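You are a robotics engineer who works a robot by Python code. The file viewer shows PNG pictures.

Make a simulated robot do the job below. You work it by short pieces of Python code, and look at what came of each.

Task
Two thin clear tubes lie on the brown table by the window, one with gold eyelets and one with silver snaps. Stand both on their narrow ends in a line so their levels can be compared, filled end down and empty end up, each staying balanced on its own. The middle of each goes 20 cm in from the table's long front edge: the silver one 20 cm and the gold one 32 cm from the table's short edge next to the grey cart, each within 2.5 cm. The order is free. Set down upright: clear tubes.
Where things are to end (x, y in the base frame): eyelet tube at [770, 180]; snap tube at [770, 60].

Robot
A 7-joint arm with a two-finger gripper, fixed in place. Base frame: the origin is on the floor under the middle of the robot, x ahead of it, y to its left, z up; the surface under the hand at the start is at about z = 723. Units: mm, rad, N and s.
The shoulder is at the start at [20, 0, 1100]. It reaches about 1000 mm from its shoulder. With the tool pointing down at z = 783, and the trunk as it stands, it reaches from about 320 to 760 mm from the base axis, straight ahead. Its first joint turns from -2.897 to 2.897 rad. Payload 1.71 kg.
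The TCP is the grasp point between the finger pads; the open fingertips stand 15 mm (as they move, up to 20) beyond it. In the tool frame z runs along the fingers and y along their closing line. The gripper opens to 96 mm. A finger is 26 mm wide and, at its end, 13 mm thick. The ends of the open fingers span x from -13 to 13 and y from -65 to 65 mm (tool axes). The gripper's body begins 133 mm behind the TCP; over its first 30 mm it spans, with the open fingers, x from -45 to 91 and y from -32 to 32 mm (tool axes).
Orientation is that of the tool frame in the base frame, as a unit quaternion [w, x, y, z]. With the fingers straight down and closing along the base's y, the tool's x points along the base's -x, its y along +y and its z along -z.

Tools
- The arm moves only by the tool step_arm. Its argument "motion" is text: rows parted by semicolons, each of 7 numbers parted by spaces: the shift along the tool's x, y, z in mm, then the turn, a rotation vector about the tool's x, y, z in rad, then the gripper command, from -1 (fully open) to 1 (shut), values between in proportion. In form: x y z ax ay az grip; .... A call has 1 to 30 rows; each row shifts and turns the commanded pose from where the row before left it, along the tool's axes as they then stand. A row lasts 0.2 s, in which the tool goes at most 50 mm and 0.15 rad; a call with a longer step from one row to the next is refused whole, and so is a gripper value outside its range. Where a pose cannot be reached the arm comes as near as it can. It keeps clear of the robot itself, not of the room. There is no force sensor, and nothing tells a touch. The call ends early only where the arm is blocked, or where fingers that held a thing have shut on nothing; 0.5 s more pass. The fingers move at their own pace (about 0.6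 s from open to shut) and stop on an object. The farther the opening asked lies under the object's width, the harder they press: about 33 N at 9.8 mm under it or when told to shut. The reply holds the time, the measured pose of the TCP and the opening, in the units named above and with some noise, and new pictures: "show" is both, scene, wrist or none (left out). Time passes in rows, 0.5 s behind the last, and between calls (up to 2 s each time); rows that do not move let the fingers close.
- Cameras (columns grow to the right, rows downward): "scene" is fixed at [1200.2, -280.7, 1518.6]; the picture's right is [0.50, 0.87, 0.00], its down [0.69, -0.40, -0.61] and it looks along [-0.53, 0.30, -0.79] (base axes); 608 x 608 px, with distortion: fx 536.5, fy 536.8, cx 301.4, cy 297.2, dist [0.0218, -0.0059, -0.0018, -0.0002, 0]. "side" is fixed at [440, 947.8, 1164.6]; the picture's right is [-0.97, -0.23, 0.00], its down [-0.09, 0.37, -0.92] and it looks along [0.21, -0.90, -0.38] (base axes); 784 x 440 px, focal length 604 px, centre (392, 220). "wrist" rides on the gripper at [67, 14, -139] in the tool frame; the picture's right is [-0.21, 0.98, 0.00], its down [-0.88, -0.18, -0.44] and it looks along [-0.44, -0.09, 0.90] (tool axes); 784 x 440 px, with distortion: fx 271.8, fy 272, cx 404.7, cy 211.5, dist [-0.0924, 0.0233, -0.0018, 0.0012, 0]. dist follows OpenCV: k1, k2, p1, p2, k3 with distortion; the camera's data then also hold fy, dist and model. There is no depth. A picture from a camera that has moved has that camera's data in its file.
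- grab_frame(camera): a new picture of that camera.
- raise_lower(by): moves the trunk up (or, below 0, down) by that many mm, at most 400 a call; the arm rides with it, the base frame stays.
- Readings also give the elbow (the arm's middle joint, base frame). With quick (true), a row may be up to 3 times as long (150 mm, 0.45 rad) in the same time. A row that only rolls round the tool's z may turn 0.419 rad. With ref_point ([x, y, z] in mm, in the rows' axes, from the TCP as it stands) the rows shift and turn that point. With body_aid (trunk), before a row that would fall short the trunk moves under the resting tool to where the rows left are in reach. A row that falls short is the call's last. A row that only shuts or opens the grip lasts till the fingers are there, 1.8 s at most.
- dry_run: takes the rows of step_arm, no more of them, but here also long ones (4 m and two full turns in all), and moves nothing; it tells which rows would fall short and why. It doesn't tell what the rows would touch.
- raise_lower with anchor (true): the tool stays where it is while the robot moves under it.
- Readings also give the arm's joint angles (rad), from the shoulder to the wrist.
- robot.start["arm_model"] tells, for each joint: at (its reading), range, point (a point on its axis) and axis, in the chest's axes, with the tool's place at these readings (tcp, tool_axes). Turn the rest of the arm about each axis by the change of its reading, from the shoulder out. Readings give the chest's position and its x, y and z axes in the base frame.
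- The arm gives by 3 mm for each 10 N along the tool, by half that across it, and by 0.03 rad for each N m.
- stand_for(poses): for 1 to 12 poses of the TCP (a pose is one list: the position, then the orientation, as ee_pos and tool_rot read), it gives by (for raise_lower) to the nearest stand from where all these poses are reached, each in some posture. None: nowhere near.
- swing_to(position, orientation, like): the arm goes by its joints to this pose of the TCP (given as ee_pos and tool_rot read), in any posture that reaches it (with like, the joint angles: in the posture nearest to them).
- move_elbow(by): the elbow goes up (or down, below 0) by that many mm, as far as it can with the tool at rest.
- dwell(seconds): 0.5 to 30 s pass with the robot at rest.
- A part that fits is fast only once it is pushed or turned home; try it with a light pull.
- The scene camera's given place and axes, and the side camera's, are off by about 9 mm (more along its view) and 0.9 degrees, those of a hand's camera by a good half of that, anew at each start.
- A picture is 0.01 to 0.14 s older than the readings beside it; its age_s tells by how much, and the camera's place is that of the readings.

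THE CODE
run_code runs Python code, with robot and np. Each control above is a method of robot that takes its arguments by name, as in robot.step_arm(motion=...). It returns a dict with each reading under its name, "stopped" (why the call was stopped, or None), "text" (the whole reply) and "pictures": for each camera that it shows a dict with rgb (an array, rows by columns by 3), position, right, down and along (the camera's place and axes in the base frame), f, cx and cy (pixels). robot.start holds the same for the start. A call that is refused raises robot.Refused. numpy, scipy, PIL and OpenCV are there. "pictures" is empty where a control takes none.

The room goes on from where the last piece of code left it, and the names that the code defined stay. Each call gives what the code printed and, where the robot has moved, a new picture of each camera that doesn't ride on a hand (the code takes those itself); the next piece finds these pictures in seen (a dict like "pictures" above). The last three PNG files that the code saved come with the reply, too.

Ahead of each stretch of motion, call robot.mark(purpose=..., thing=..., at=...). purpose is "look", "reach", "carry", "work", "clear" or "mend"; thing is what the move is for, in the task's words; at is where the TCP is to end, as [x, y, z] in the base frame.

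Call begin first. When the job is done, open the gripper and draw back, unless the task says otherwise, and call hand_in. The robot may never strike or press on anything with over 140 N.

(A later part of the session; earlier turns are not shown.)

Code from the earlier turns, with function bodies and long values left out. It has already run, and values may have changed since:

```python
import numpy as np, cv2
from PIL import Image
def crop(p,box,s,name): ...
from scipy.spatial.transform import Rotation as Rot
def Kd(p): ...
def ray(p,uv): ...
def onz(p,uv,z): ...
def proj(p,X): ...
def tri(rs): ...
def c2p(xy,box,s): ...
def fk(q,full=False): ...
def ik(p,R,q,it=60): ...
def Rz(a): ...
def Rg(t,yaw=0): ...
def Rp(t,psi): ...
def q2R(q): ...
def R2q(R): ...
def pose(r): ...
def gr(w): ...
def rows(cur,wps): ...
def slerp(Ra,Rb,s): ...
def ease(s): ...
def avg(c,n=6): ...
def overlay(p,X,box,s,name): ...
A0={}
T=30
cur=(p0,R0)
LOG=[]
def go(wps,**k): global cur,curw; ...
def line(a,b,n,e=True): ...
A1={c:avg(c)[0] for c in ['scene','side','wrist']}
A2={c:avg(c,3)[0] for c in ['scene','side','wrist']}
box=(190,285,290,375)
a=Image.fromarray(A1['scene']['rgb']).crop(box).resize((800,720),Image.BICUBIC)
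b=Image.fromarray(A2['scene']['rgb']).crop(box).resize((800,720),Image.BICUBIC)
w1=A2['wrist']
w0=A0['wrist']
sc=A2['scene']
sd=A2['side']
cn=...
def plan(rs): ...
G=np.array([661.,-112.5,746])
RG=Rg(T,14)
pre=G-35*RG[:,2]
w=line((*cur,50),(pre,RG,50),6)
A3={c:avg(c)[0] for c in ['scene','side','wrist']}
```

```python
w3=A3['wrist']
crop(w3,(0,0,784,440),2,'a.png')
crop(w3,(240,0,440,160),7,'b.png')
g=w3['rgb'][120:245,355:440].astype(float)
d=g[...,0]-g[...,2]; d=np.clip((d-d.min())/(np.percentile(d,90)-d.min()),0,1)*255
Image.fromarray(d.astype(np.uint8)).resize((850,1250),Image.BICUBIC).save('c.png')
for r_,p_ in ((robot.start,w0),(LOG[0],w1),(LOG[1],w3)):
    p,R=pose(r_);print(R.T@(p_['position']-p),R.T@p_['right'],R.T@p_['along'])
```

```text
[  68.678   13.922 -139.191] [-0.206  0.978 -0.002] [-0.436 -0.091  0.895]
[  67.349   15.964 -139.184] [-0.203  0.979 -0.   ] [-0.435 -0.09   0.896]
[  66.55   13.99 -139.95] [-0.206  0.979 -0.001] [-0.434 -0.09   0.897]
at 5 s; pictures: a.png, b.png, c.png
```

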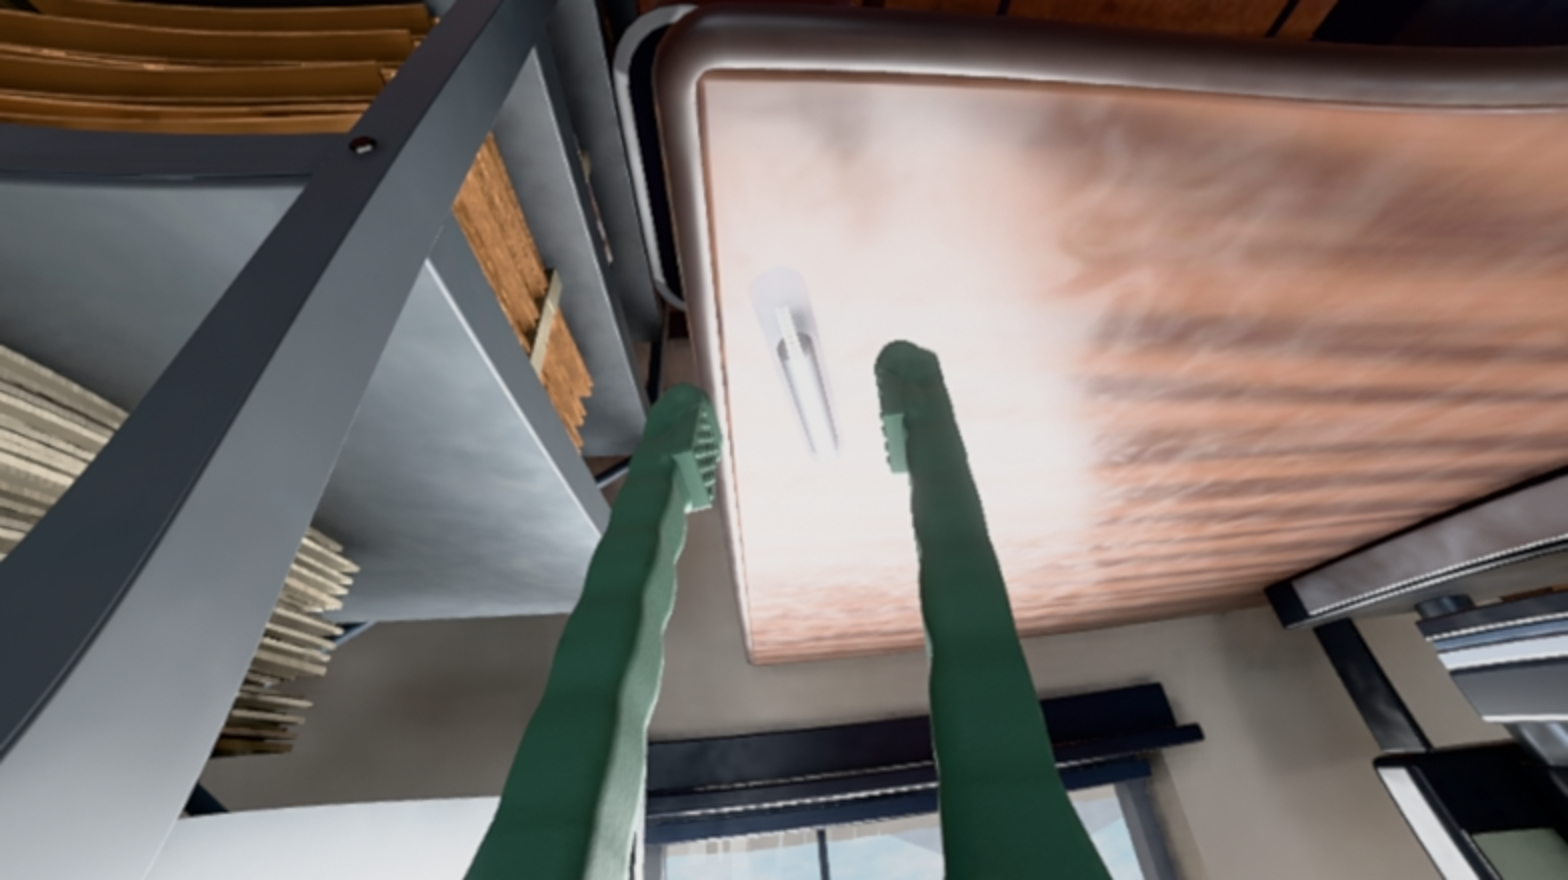

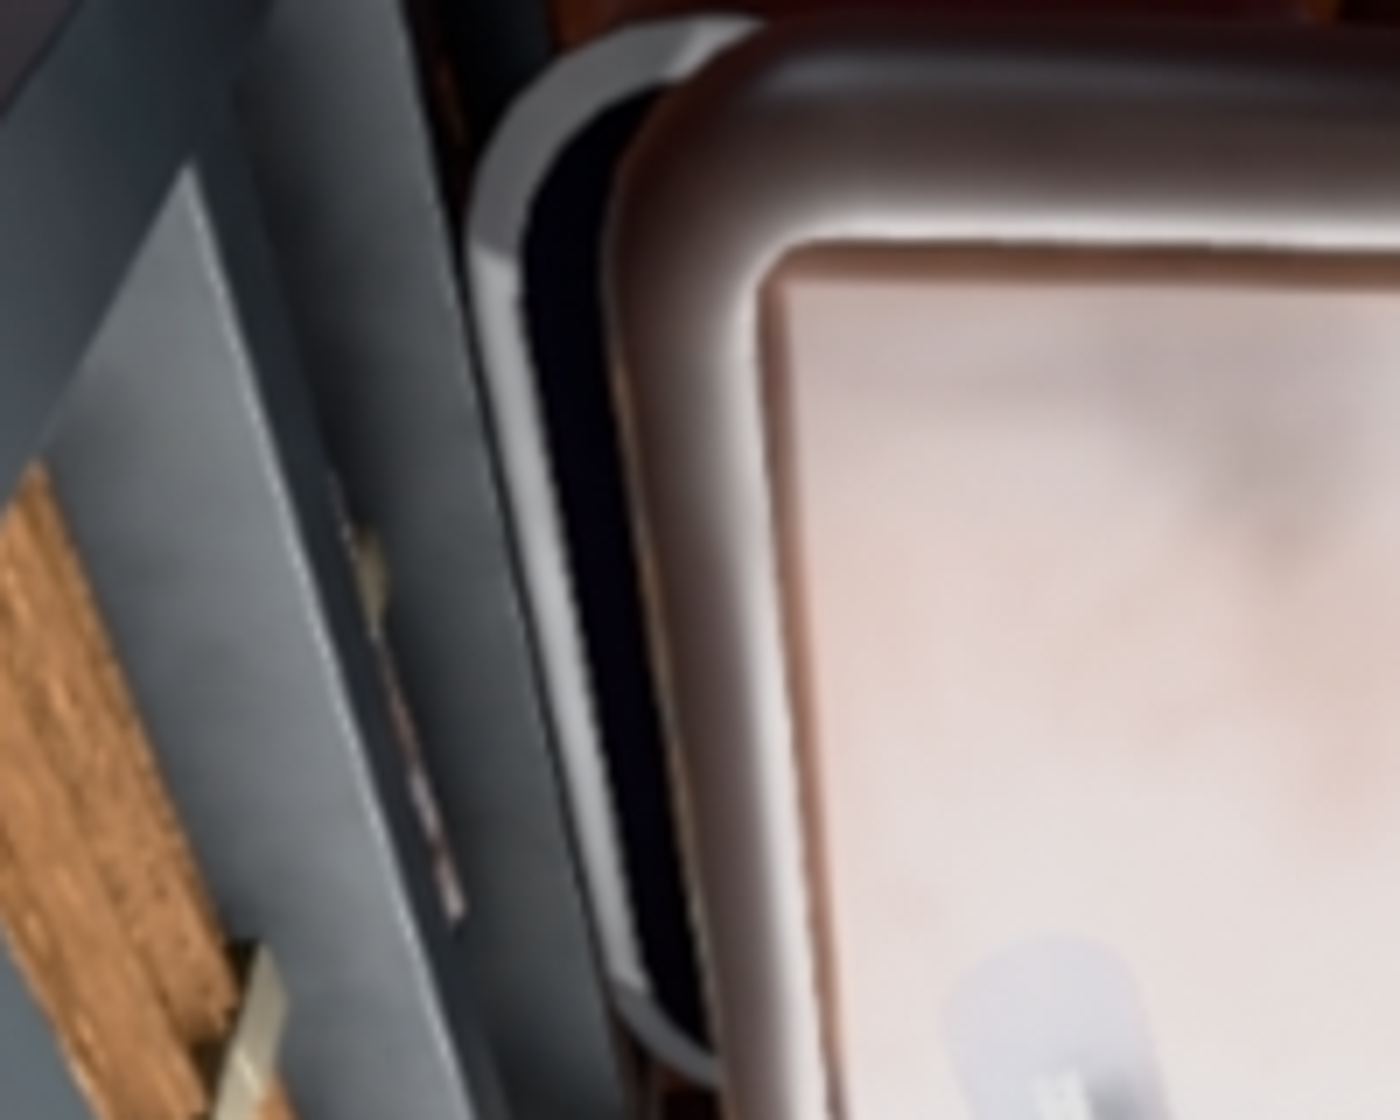

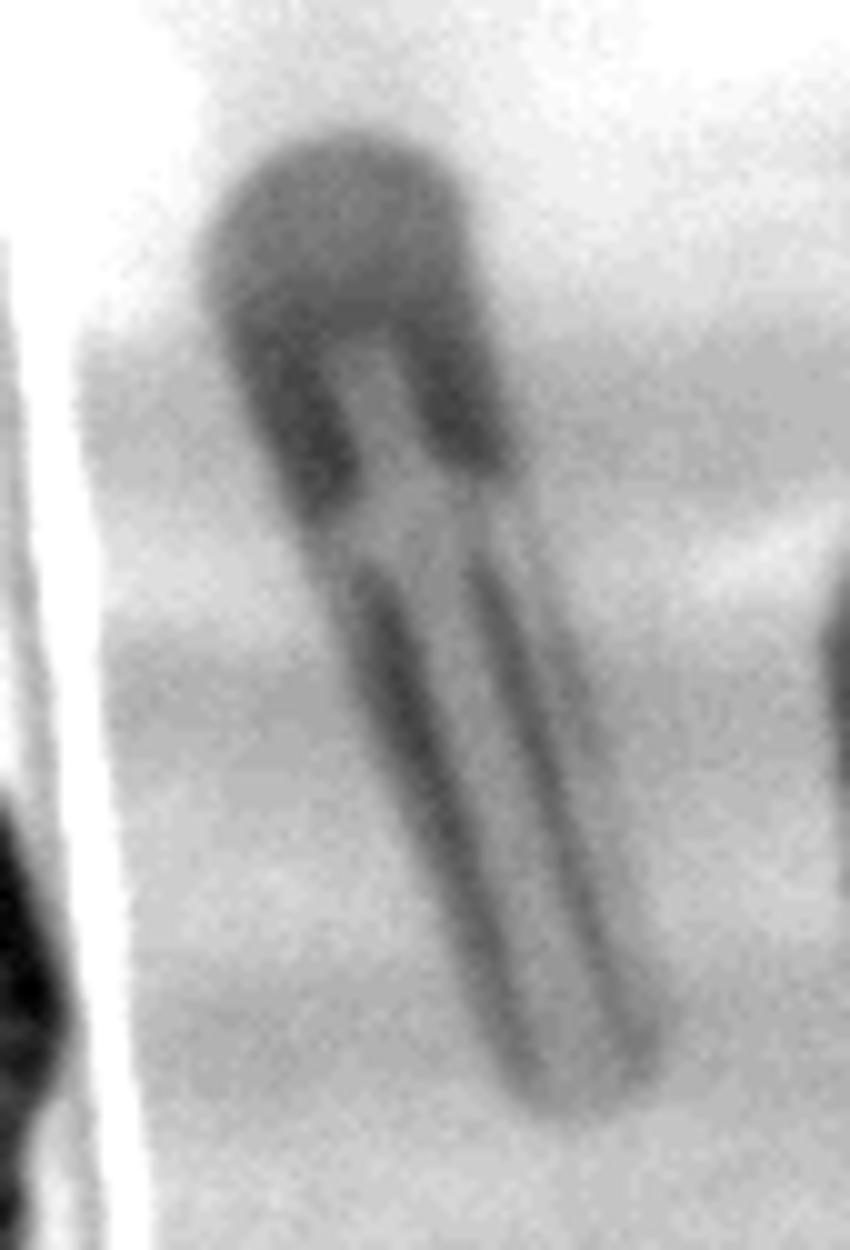

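```python
from scipy.optimize import least_squares
def camR(p):
    M=np.array([p['right'],p['down'],p['along']]).T;U,_,V=np.linalg.svd(M);return U@V
HE_R=Rot.from_matrix([pose(r_)[1].T@camR(p_) for r_,p_ in ((robot.start,w0),(LOG[0],w1),(LOG[1],w3))]).mean().as_matrix();HE_t=np.array([67.2,14.2,-139.3])
def tcp(p):
    R=camR(p)@HE_R.T;return p['position']-R@HE_t,R
def corr(p,x):
    t,R=tcp(p);M=R@Rot.from_rotvec(x[3:6]).as_matrix()@HE_R
    q=dict(p);q['position']=t+R@(HE_t+x[:3]);q['right'],q['down'],q['along']=M.T;return q
for p_ in (w0,w1,w3): print(tcp(p_)[0])
W={'0':w0,'1':w1,'3':w3}
O=(0,0)
obs={'corner':{'0':cn['w0'],'1':c2p((178,197),(180,110),5),'3':c2p((785,280),(240,0),7)},
'far':{'0':c2p((1224,943),(0,100),3),'1':c2p((806,660),O,2),'3':c2p((751,664),O,2)},
'press':{'0':c2p((1392,682),O,2),'1':c2p((1347,551),O,2),'3':c2p((1264,589),O,2)},
'press2':{'0':c2p((1447,728),O,2),'1':c2p((1378,594),O,2),'3':c2p((1286,628),O,2)},
'shelf':{'0':c2p((797,268),(0,100),3),'1':c2p((552,615),O,3),'3':c2p((427,259),O,2)},
'shelfb':{'0':c2p((718,229),(0,100),3),'1':c2p((410,580),O,3),'3':c2p((305,187),O,2)},
'bolt':{'1':c2p((458,524),O,3),'3':c2p((363,145),O,2)},
'sill':{'1':c2p((1244,658),O,2),'3':c2p((1160,683),O,2)},
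'sill2':{'1':c2p((1297,717),O,2),'3':c2p((1204,739),O,2)},
'gold':{'1':c2p((1515,293),O,2),'0':c2p((1458,372),(260,60),4)},
'Sempty':{'1':c2p((513,470),(180,110),5),'3':c2p((335,236),(355,120),10)}}
names=list(obs)
pads=[(0,1,-1,c2p((390,753),(280,100),6)),(0,-1,-1,c2p((455,918),(280,100),6)),(0,1,1,c2p((972,645),(280,100),6)),(0,-1,1,c2p((995,820),(280,100),6)),
(1,1,-1,c2p((248,521),(260,130),5)),(1,-1,-1,c2p((305,657),(260,130),5)),(1,1,1,c2p((1105,362),(260,130),5)),(1,-1,1,c2p((1117,515),(260,130),5))]
def res(x):
    C={k:corr(p,x) for k,p in W.items()};X=x[11:].reshape(-1,3);r=[]
    for i,n in enumerate(names):
        for k,uv in obs[n].items(): r+=list((proj(C[k],X[i])[0]-uv)/0.7)
    t,R=tcp(w0);a=x[6]
    for j,sx,sy,uv in pads: r+=list((proj(C['0'],t+R@np.array([sx*a,sy*x[7+j],x[9+j]]))[0]-uv)/0.5)
    r+=list(x[:3]/3)+list(x[3:6]/0.006)+[(x[8]-x[7]-20.8)/0.5]
    z=X[0,2];r+=[(X[names.index('far'),2]-z)/1.5,(X[names.index('gold'),2]-z-8.5)/0.7,(X[names.index('Sempty'),2]-z-8.5)/0.5]
    return np.array(r)
x0=np.r_[np.zeros(6),7.5,23,44,-15,-20,np.concatenate([tri([ray(W[k],uv) for k,uv in obs[n].items()])[0] for n in names])]
s=least_squares(res,x0,loss='soft_l1',x_scale='jac');sg=np.sqrt(np.diag(np.linalg.inv(s.jac.T@s.jac)))
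print(s.x[:11],sg[:11],np.abs(s.fun).max(),s.fun.std())
for i,n in enumerate(names): print(n,s.x[11+3*i:14+3*i],sg[11+3*i:14+3*i])
XC=s.x[:6];c3=corr(w3,XC);zt=s.x[13]
e=onz(c3,obs['Sempty']['3'],zt+8.5);m=onz(c3,c2p((703,438),(280,100),6),zt+8.5);f=onz(c3,c2p((801,753),(280,100),6),zt+8.5)
print(e,m,f,np.degrees(np.arctan2(*(f-e)[[1,0]])),np.linalg.norm(f-e))
print('diam',np.linalg.norm(onz(c3,c2p((200,270),(355,120),10),zt+8.5)-onz(c3,c2p((468,210),(355,120),10),zt+8.5)))
```

```text
[598.081  -9.266 955.48 ]
[600.451 -20.662 783.347]
[ 642.167 -114.561  778.621]
[  1.985   4.185  -3.611  -0.002  -0.004  -0.004   8.724  24.706  43.735
 -22.154 -24.65 ] [2.654 0.919 2.951 0.002 0.004 0.002 0.356 0.99  1.715 4.275 4.19 ] 7.7556901337582325 1.1508926765305512
corner [ 569.065 -135.224  727.26 ] [2.947 0.578 2.14 ]
far [1297.905 -140.509  726.836] [7.219 2.343 2.386]
press [1150.609  537.85   736.925] [4.674 5.743 3.394]
press2 [1151.852  541.147  788.731] [4.254 5.487 3.026]
shelf [ 639.768 -241.331  700.639] [2.821 1.97  2.708]
shelfb [ 610.19  -265.755  701.24 ] [2.778 2.214 2.494]
bolt [ 605.879 -250.98   685.026] [3.077 2.349 3.371]
sill [1329.838  464.593  815.466] [17.288 11.04   3.302]
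sill2 [1299.435  476.457  895.585] [15.124 10.244  3.239]
gold [676.584 297.022 735.679] [2.396 3.143 2.198]
Sempty [ 627.595 -117.192  735.957] [2.629 0.566 2.165]
[ 627.783 -117.008  735.76 ] [ 655.586 -110.179  735.76 ] [729.875 -91.132 735.76 ] 14.222249023269985 105.32002943669416
diam 17.542793894753235
at 5 s; pictures: none, as the robot has not moved
```

```python
sd3=avg('side',12)[0]
crop(sd3,(395,178,435,222),25,'a.png')
crop(A1['side'],(410,192,450,232),25,'b.png')
t,R=tcp(w3)
for y in (-32,32): print(proj(sd3,t+R@[9,y,15]-[0,0,4]),proj(sd3,t+R@[-9,y,15]))
print(proj(sd3,np.array([e,m,f])))
t,R=tcp(w1)
for y in (-32,32): print(proj(sd3,t+R@[9,y,15]-[0,0,4]),proj(sd3,t+R@[-9,y,15]))
t,R=tcp(w0)
for y in (-57,57): print(proj(sd3,t+R@[0,y,15]))
```

```text
[[416.756 196.33 ]] [[408.876 190.085]]
[[418.464 208.13 ]] [[410.175 201.609]]
[[424.865 212.659]
 [409.969 212.701]
 [370.032 212.965]]
[[433.783 213.401]] [[425.41  205.927]]
[[427.412 226.822]] [[418.559 218.95 ]]
[[439.135 113.273]]
[[427.095 129.077]]
at 5 s; pictures: a.png, b.png
```

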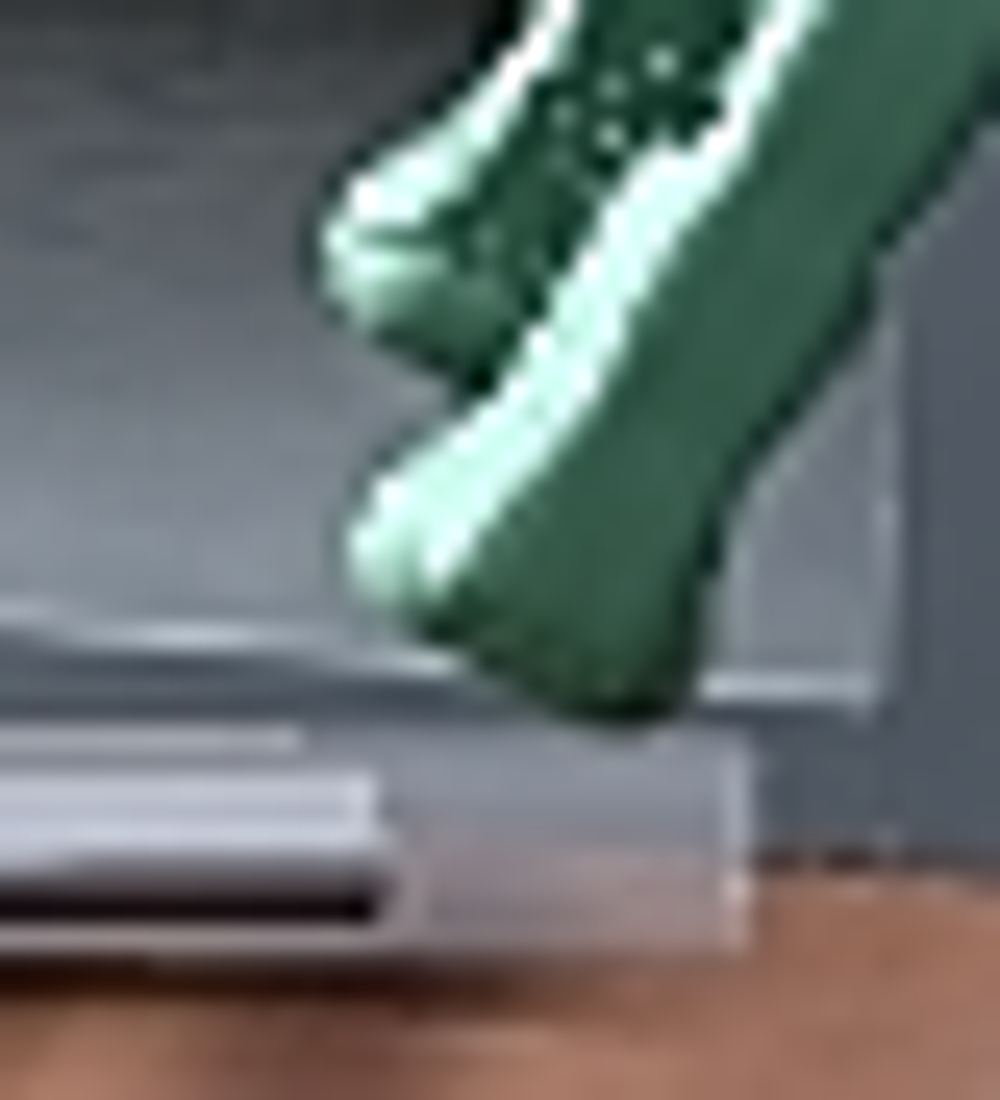

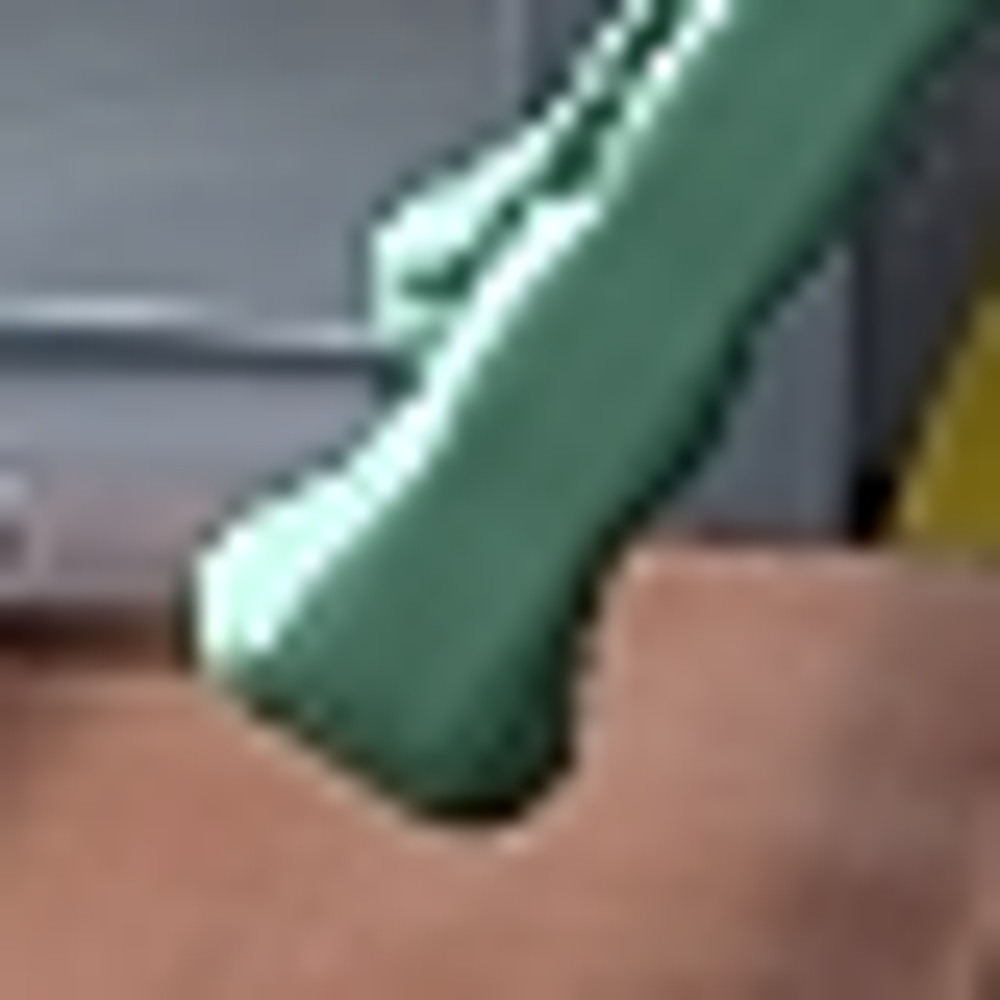

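```python
G=np.array([661.7,-108.5,750.0]);RG=Rg(T,14.2)
off=cur[0]-tcp(w3)[0]
robot.mark(purpose='reach',thing='snap tube',at=G.tolist())
r=go(line((*cur,50),(G+off,RG,36),5))
A4={c:avg(c)[0] for c in ['scene','side','wrist']}
t,R=tcp(A4['wrist']);print(t)
for y in (-25,25): print(proj(sd3,t+R@[9,y,15.4]-[0,0,4]))
crop(A4['wrist'],(280,60,520,260),6,'a.png');crop(A4['side'],(385,190,435,230),25,'b.png');crop(A4['scene'],(190,280,280,360),10,'c.png')
```

```text
clock: 6.4
ee_pos: [662.3, -111.2, 748.8]
tool_rot: [0.255, -0.119, 0.959, 0.033]
finger_gap: 36.6
joint angles: [0.522, 1.051, 0.346, 1.751, -0.26, -0.073, -0.398]
elbow: [346.2, -174.3, 1266.2]
joints allow a turn about the tool's z of: [5.76, -4.014]
trunk travel left (down, up): [-178.0, 207.0]
chest position: [18.8, -0.0, 1100.7]
chest axes: [[0.9999, -0.0001, -0.0168], [0.0001, 1.0, 0.0], [0.0168, 0.0, 0.9999]]
stopped None err [-1.253 -0.527  1.11 ] [ 0.096  0.231 -0.013]
[ 660.953 -110.094  748.429]
[[406.797 212.139]]
[[407.743 221.855]]
at 6 s; pictures: scene, side, a.png, b.png, c.png
```

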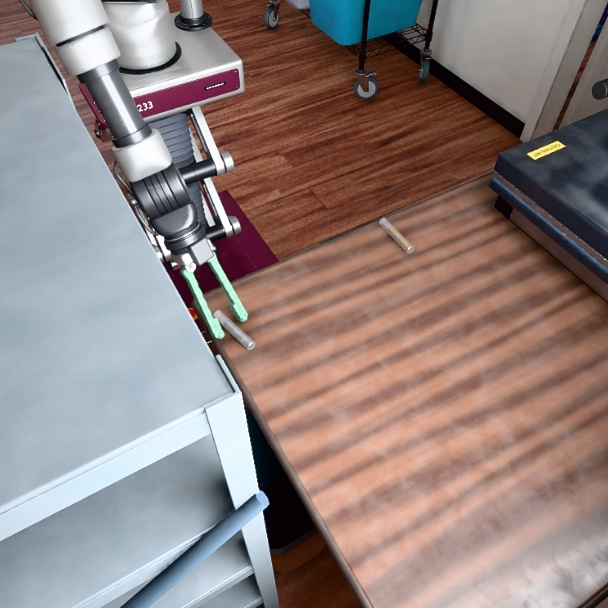

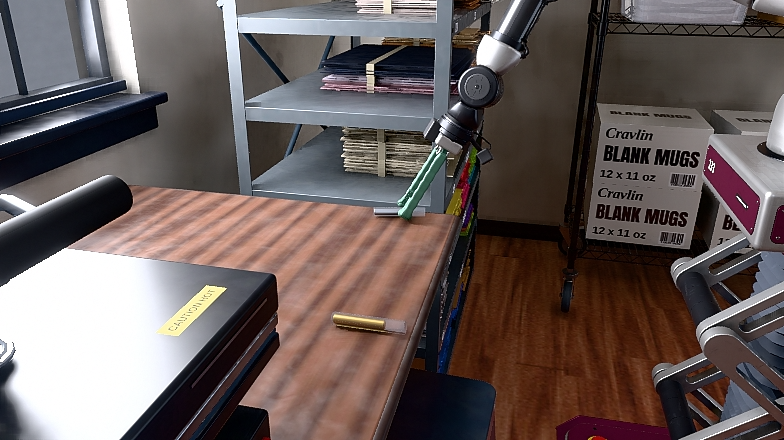

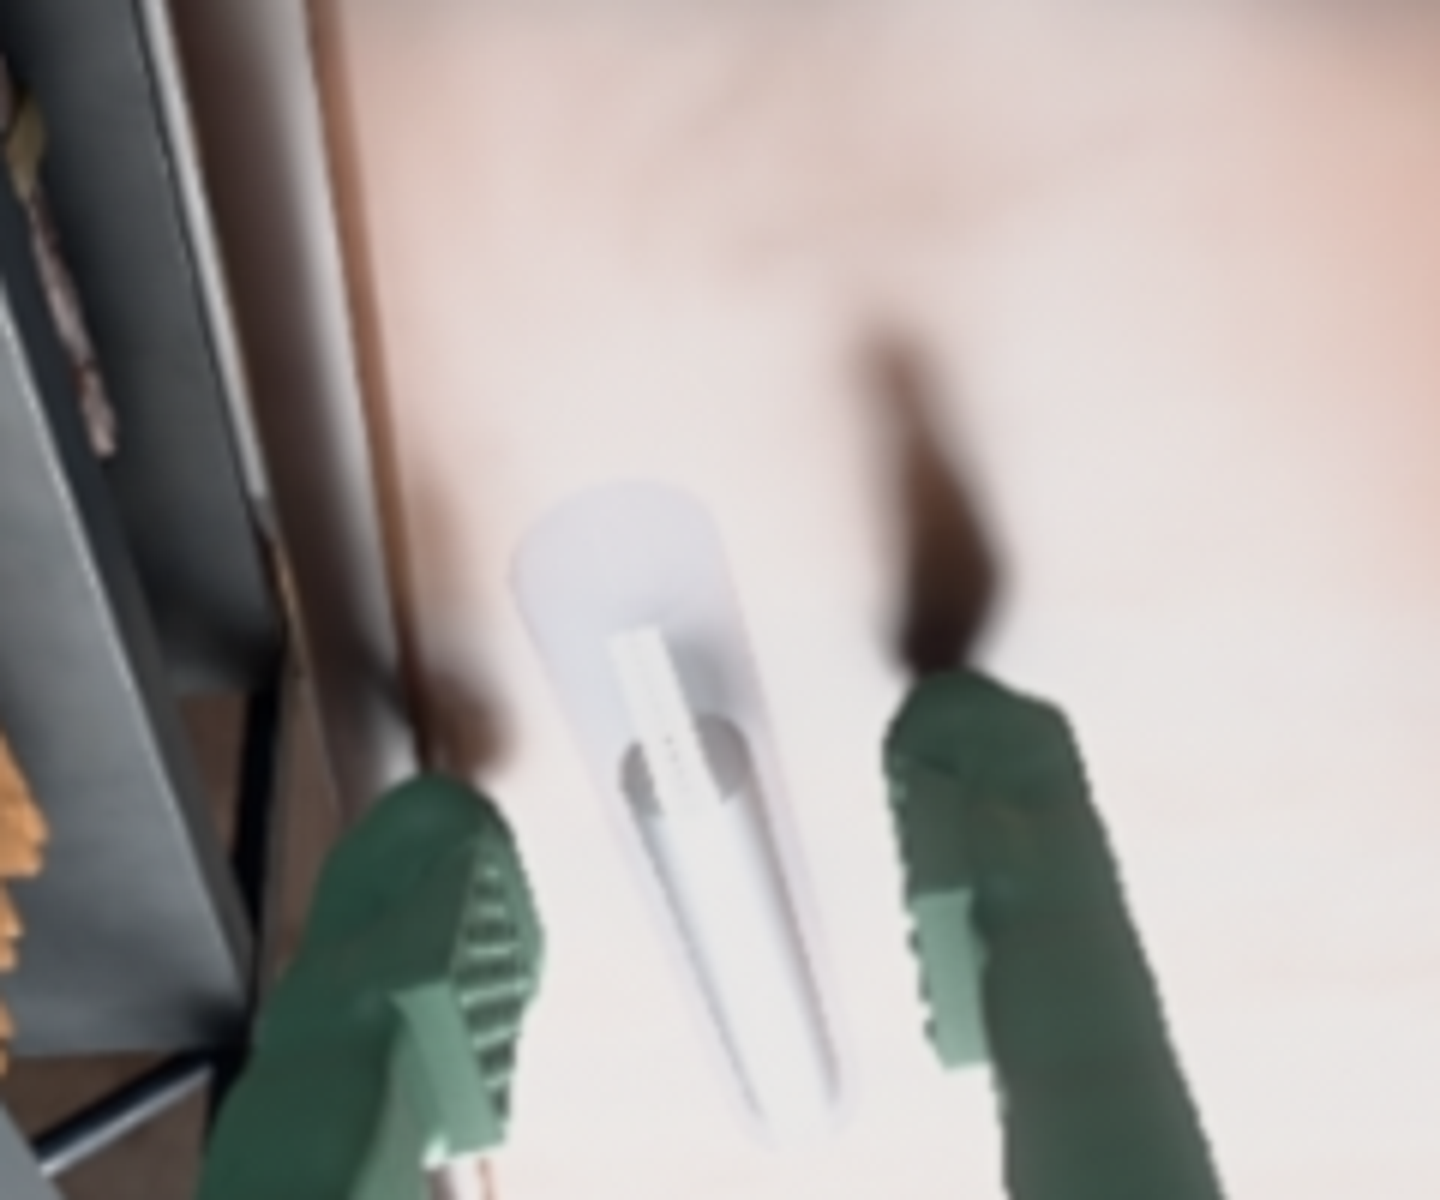

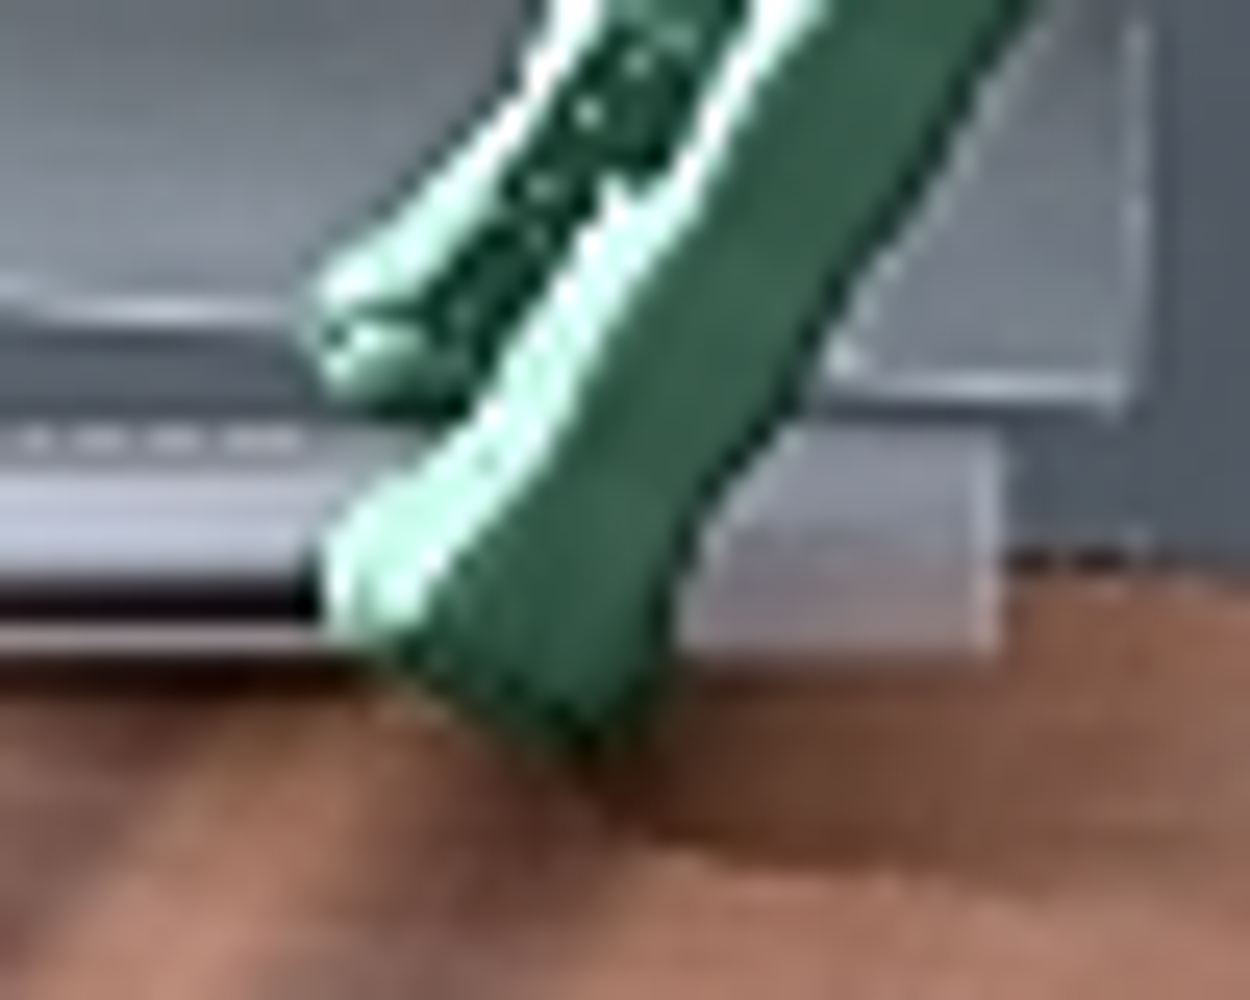

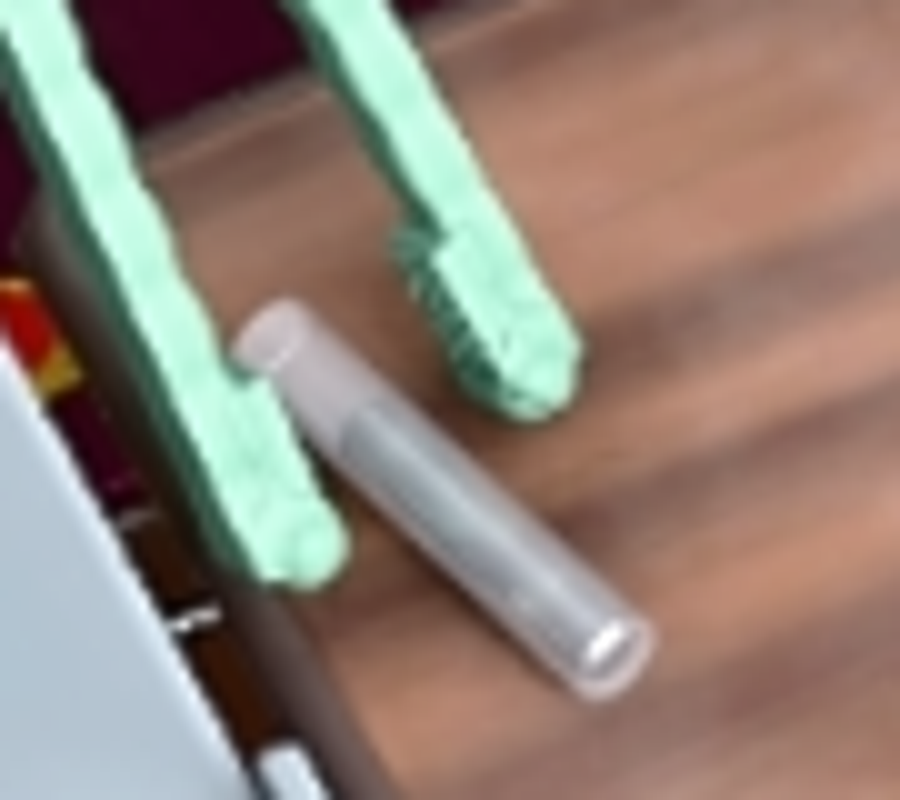

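```python
pg=cur[0]+[0,0.3,0.5]
r=go([(pg,RG,22),(pg,RG,7),(pg,RG,7)])
A5={c:avg(c,3)[0] for c in ['side','wrist']}
if 11<r['finger_gap']<21:
    robot.mark(purpose='carry',thing='snap tube',at=[759,69,795])
    r=go(line((*cur,7),(pg+[0,8,45],RG,7),4))
A6={c:avg(c)[0] for c in ['scene','side','wrist']}
print(tcp(A5['wrist'])[0],tcp(A6['wrist'])[0])
def pair(a,b,box,s,name):
    Image.fromarray(np.hstack([np.array(Image.fromarray(p['rgb']).crop(box).resize(((box[2]-box[0])*s,(box[3]-box[1])*s),Image.BICUBIC)) for p in (a,b)])).save(name)
pair(A5['wrist'],A6['wrist'],(330,120,460,280),6,'a.png');crop(A6['side'],(360,165,440,225),16,'b.png');crop(A6['scene'],(180,260,280,360),10,'c.png')
```

```text
clock: 7.6
ee_pos: [661.4, -109.4, 748.1]
tool_rot: [0.257, -0.119, 0.958, 0.032]
finger_gap: 17.7
joint angles: [0.525, 1.049, 0.347, 1.758, -0.26, -0.082, -0.398]
elbow: [345.8, -173.8, 1271.2]
joints allow a turn about the tool's z of: [5.76, -4.887]
trunk travel left (down, up): [-178.0, 207.0]
chest position: [18.7, -0.1, 1100.7]
chest axes: [[0.9999, -0.0001, -0.0167], [0.0001, 1.0, 0.0001], [0.0167, -0.0001, 0.9999]]
stopped None err [-2.153  0.973 -0.09 ] [ 0.017 -0.032 -0.036]
clock: 8.9
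ee_pos: [661.2, -100.9, 793.4]
tool_rot: [0.257, -0.119, 0.959, 0.033]
finger_gap: 17.7
joint angles: [0.52, 0.951, 0.365, 1.799, -0.241, -0.031, -0.377]
elbow: [330.3, -161.8, 1304.3]
joints allow a turn about the tool's z of: [6.283, -5.236]
trunk travel left (down, up): [-178.0, 207.0]
chest position: [18.8, -0.1, 1100.7]
chest axes: [[0.9999, -0.0001, -0.0168], [0.0001, 1.0, 0.0001], [0.0168, -0.0001, 0.9999]]
stopped None err [-2.353  1.473  0.21 ] [ 0.123  0.011 -0.02 ]
[ 660.101 -110.448  748.32 ] [ 661.033 -100.676  793.707]
at 9 s; pictures: scene, side, a.png, b.png, c.png
```

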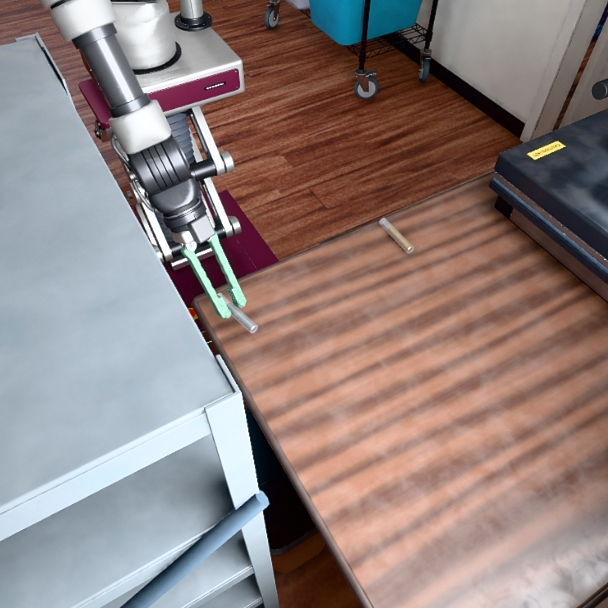

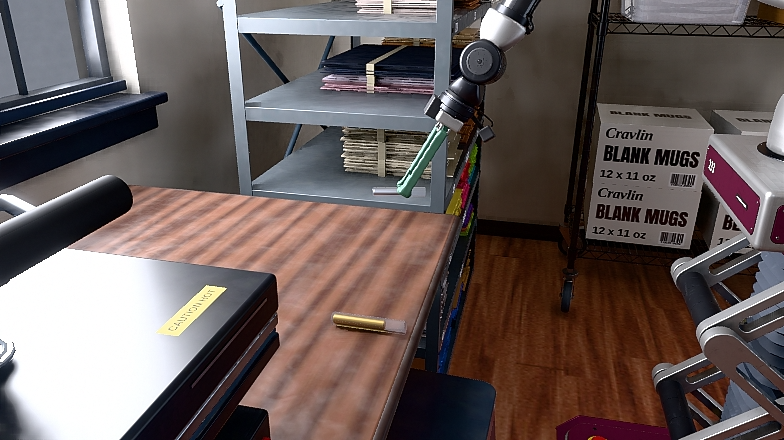

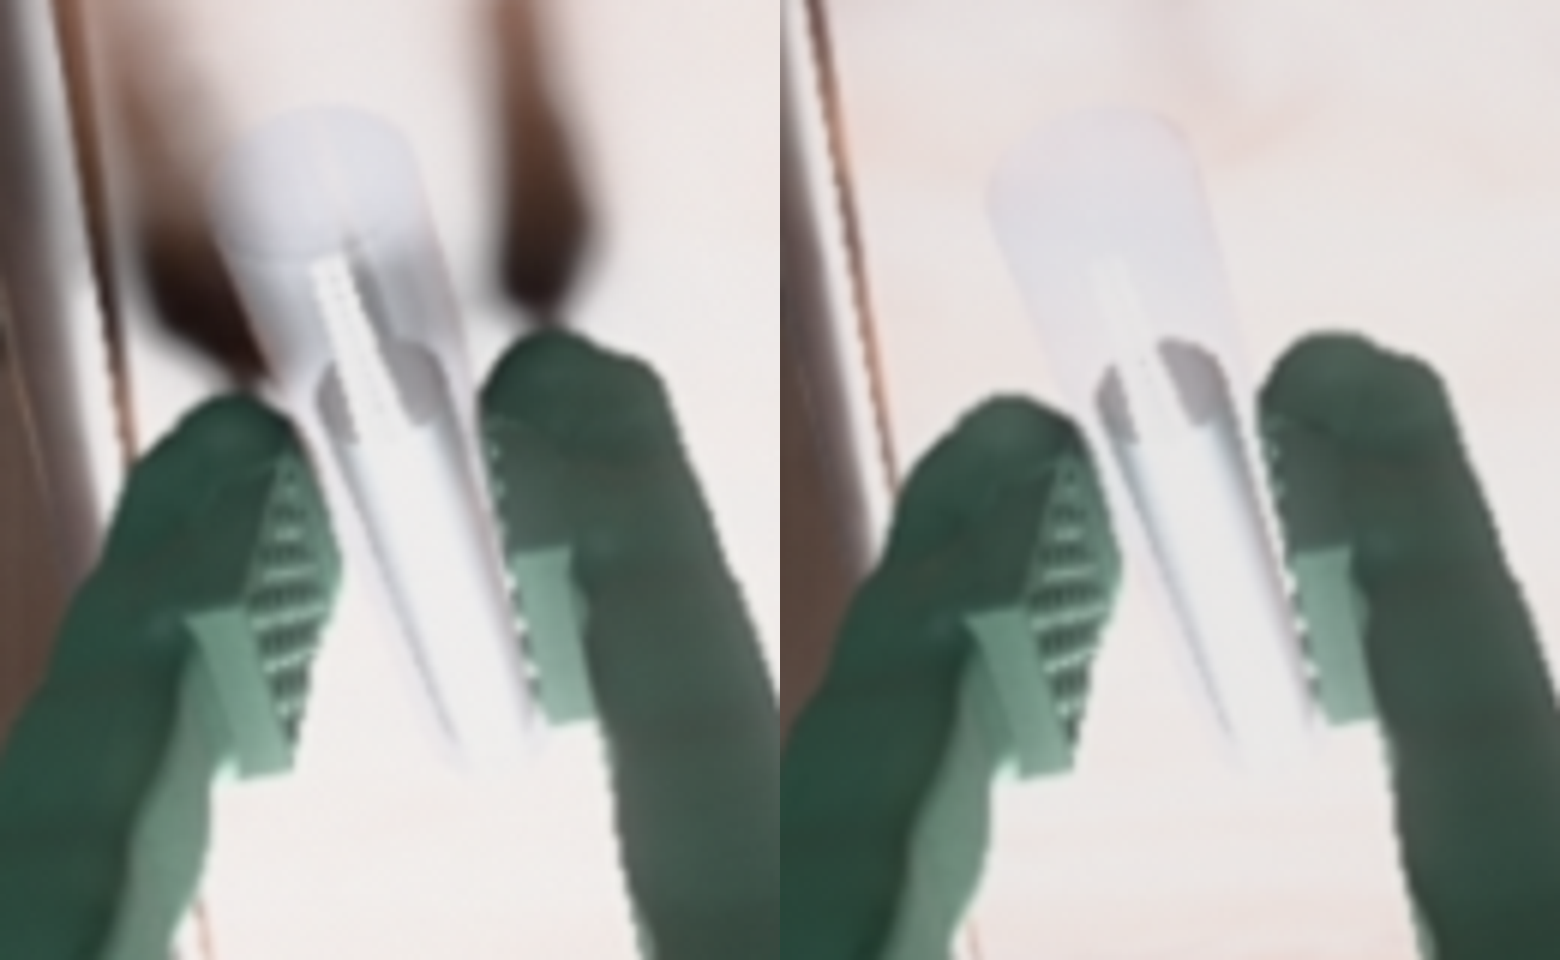

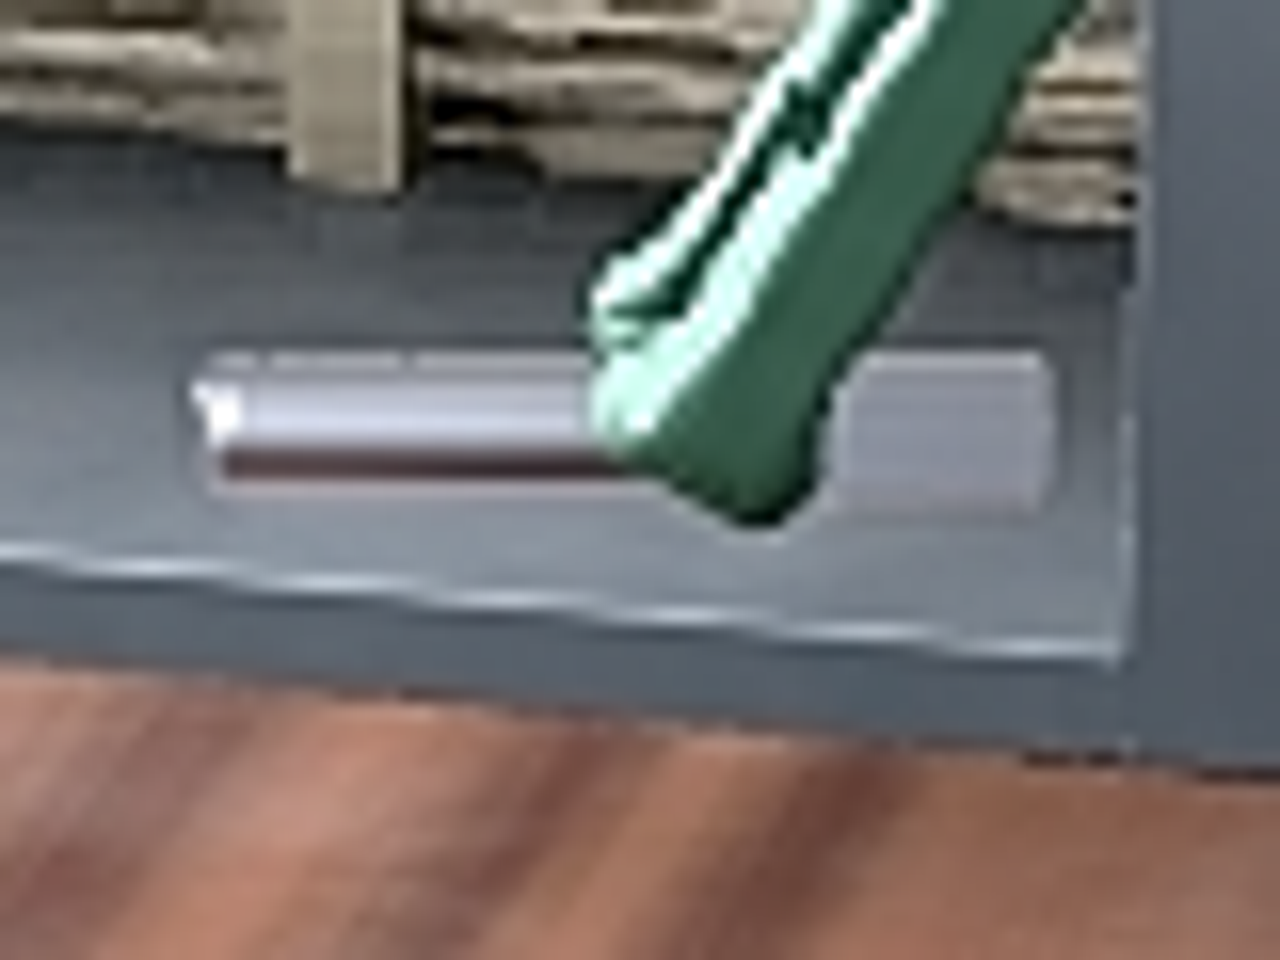

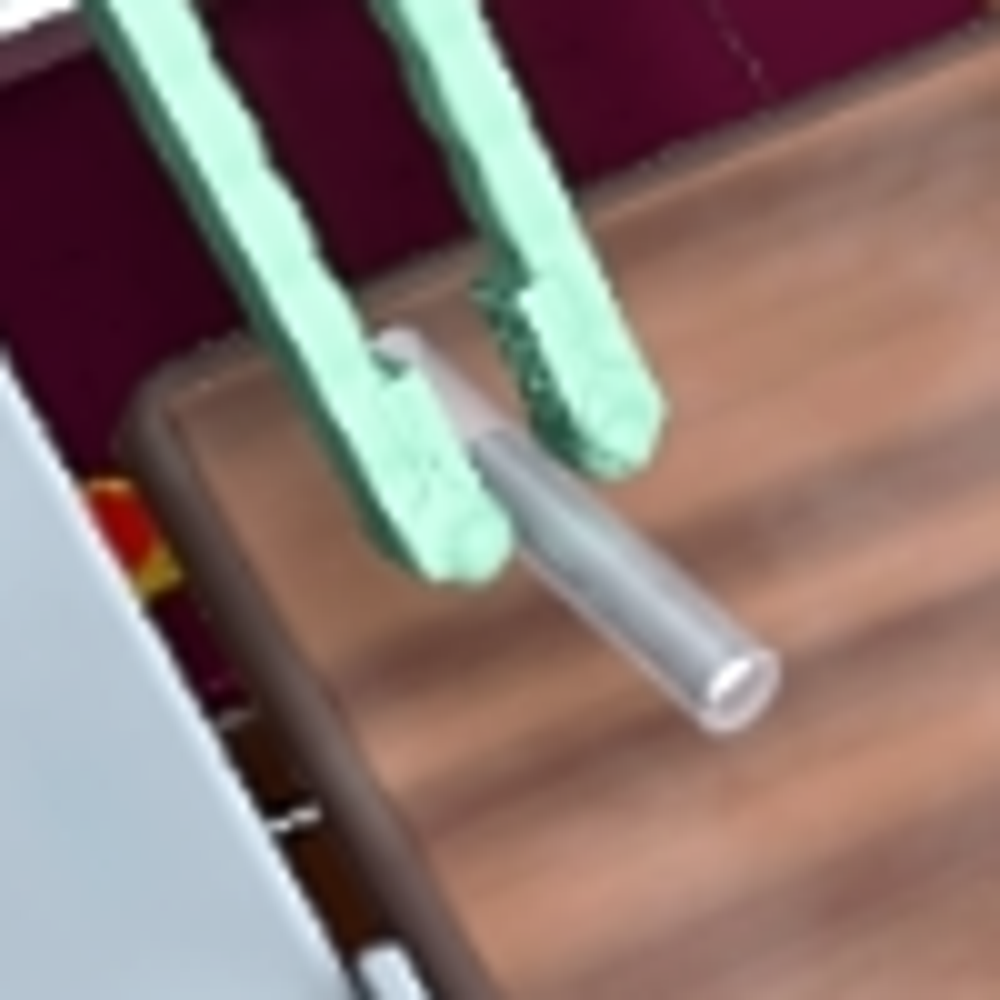

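```python
c5=corr(A5['wrist'],XC);t5,R5=tcp(A5['wrist'])
e5=onz(c5,c2p((312,180),(330,120),6),735.5);m5=onz(c5,c2p((382,392),(330,120),6),735.5);f5=onz(c5,c2p((495,735),(330,120),6),735.5)
print([Rz(-14.2)@(x-t5) for x in (e5,m5,f5)])
def carry(a,b,n,lift,w):
    out=[]
    for i in range(1,n+1):
        u=i/n;k=0.18
        s=(u*u/(2*k) if u<k else (u-k/2 if u<1-k else 1-k-(1-u)**2/(2*k)))/(1-k)
        out.append((a[0]+(b[0]-a[0])*s+[0,0,lift*np.sin(np.pi*s)],slerp(a[1],b[1],s),w))
    return out
for psi in (-40,-50):
    RP=Rp(T,psi);PL=np.array([770,60,726.7+66.5])-Rz(psi)@[13,0,0]
    w=carry(cur,(PL+[2,-1,14],RP),22,28,7)
    print(psi,PL,robot.dry_run(motion=rows(cur,w+[(PL,RP,7),(PL-80*RP[:,2],RP,50)]))['text'])
    print('max turn',max(Rot.from_matrix(a[1].T@b[1]).magnitude() for a,b in zip(w,w[1:])))
    q=np.array(LOG[-1]['joint angles'])
    for i,(p,R,_) in enumerate(w):
        q,e_=ik(p,R,q)
        if i%3==0: print((p+R@[95,14,-145]).round(),(p-257*R[:,2]).round(),(p+R@Rg(T).T@[67,0,-13]).round(),q.round(2))
```

```text
[array([-38.01 ,   1.109, -12.82 ]), array([ -9.207,   0.896, -12.82 ]), array([ 66.876,   0.253, -12.82 ])]
-40 [760.041  68.356 793.2  ] every row is in reach
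max turn 0.1377859754895212
[ 511. -126.  873.] [ 541. -131. 1017.] [729. -84. 781.] [ 0.49  0.99  0.34  1.72 -0.24  0.02 -0.38]
[ 531. -118.  895.] [ 564.  -90. 1036.] [735. -59. 784.] [ 0.29  0.95  0.18  1.67 -0.29  0.1  -0.41]
[565. -97. 931.] [ 593.  -20. 1054.] [742. -23. 786.] [ 0.01  0.94 -0.04  1.59 -0.42  0.23 -0.46]
[601. -64. 959.] [ 610.   51. 1052.] [746.   6. 781.] [-0.22  0.99 -0.21  1.51 -0.57  0.35 -0.52]
[635. -20. 976.] [ 614.  116. 1030.] [751.  27. 771.] [-0.39  1.07 -0.33  1.44 -0.74  0.43 -0.59]
[664.  32. 979.] [608. 167. 994.] [757.  43. 758.] [-0.53  1.17 -0.44  1.38 -0.92  0.47 -0.68]
[687.  86. 969.] [597. 202. 952.] [767.  55. 745.] [-0.65  1.29 -0.55  1.34 -1.09  0.48 -0.75]
[693. 107. 962.] [592. 210. 936.] [772.  59. 740.] [-0.69  1.33 -0.59  1.33 -1.16  0.47 -0.77]
-50 [761.644  69.959 793.2  ] every row is in reach
max turn 0.1314395125113693
[ 511. -126.  873.] [ 541. -131. 1017.] [729. -84. 780.] [ 0.49  0.99  0.34  1.72 -0.24  0.02 -0.38]
[ 532. -117.  897.] [ 568.  -90. 1038.] [735. -59. 784.] [ 0.29  0.95  0.19  1.66 -0.28  0.13 -0.4 ]
[567. -92. 934.] [ 603.  -19. 1057.] [742. -24. 785.] [ 0.02  0.95 -0.01  1.55 -0.41  0.31 -0.44]
[604. -57. 963.] [ 626.   56. 1056.] [747.   4. 780.] [-0.18  1.   -0.14  1.43 -0.56  0.48 -0.5 ]
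[640. -11. 980.] [ 637.  126. 1036.] [752.  26. 770.] [-0.33  1.09 -0.22  1.32 -0.71  0.62 -0.61]
[672.  43. 981.] [636. 185. 999.] [758.  42. 757.] [-0.44  1.19 -0.28  1.23 -0.86  0.71 -0.73]
[695.  98. 969.] [626. 227. 954.] [767.  55. 744.] [-0.53  1.3  -0.35  1.15 -1.01  0.77 -0.87]
[703. 120. 962.] [621. 239. 936.] [772.  59. 740.] [-0.56  1.34 -0.37  1.13 -1.07  0.78 -0.92]
at 9 s; pictures: scene, side
```

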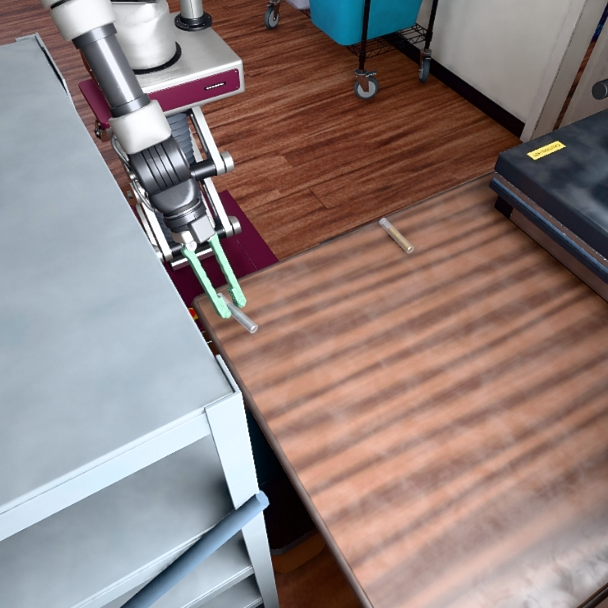

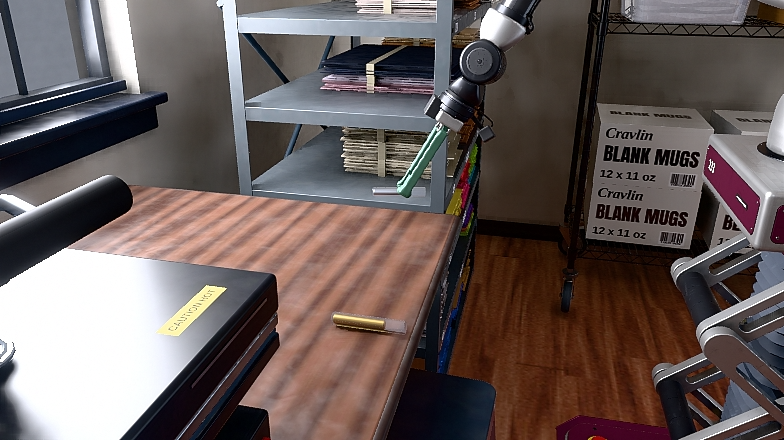

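```python
psi=-45;RP=Rp(T,psi);PL=np.array([770,60,726.7+66])-Rz(psi)@[13,0,0]
robot.mark(purpose='carry',thing='snap tube',at=PL.tolist())
r=go(carry(cur,(PL+[1,-0.5,13],RP),22,28,7))
A7={c:avg(c)[0] for c in ['scene','side','wrist']}
print(tcp(A7['wrist'])[0])
pair(A6['wrist'],A7['wrist'],(330,120,460,310),6,'a.png');crop(A7['side'],(280,170,360,260),13,'b.png');crop(A7['scene'],(300,250,400,350),10,'c.png')
```

```text
clock: 13.8
ee_pos: [760.2, 70.6, 806.9]
tool_rot: [0.19, 0.799, -0.334, 0.462]
finger_gap: 17.7
joint angles: [-0.665, 1.283, -0.499, 1.335, -1.152, 0.604, -0.77]
elbow: [339.2, 230.2, 1181.5]
joints allow a turn about the tool's z of: [5.236, -2.269]
trunk travel left (down, up): [-178.0, 207.0]
chest position: [18.7, -0.0, 1100.7]
chest axes: [[0.9999, -0.0001, -0.0167], [0.0001, 1.0, 0.0], [0.0167, 0.0, 0.9999]]
stopped None err [-1.608  1.908  1.2  ] [ 0.234 -0.172 -0.207]
[759.702  70.024 808.499]
at 14 s; pictures: scene, side, a.png, b.png, c.png
```

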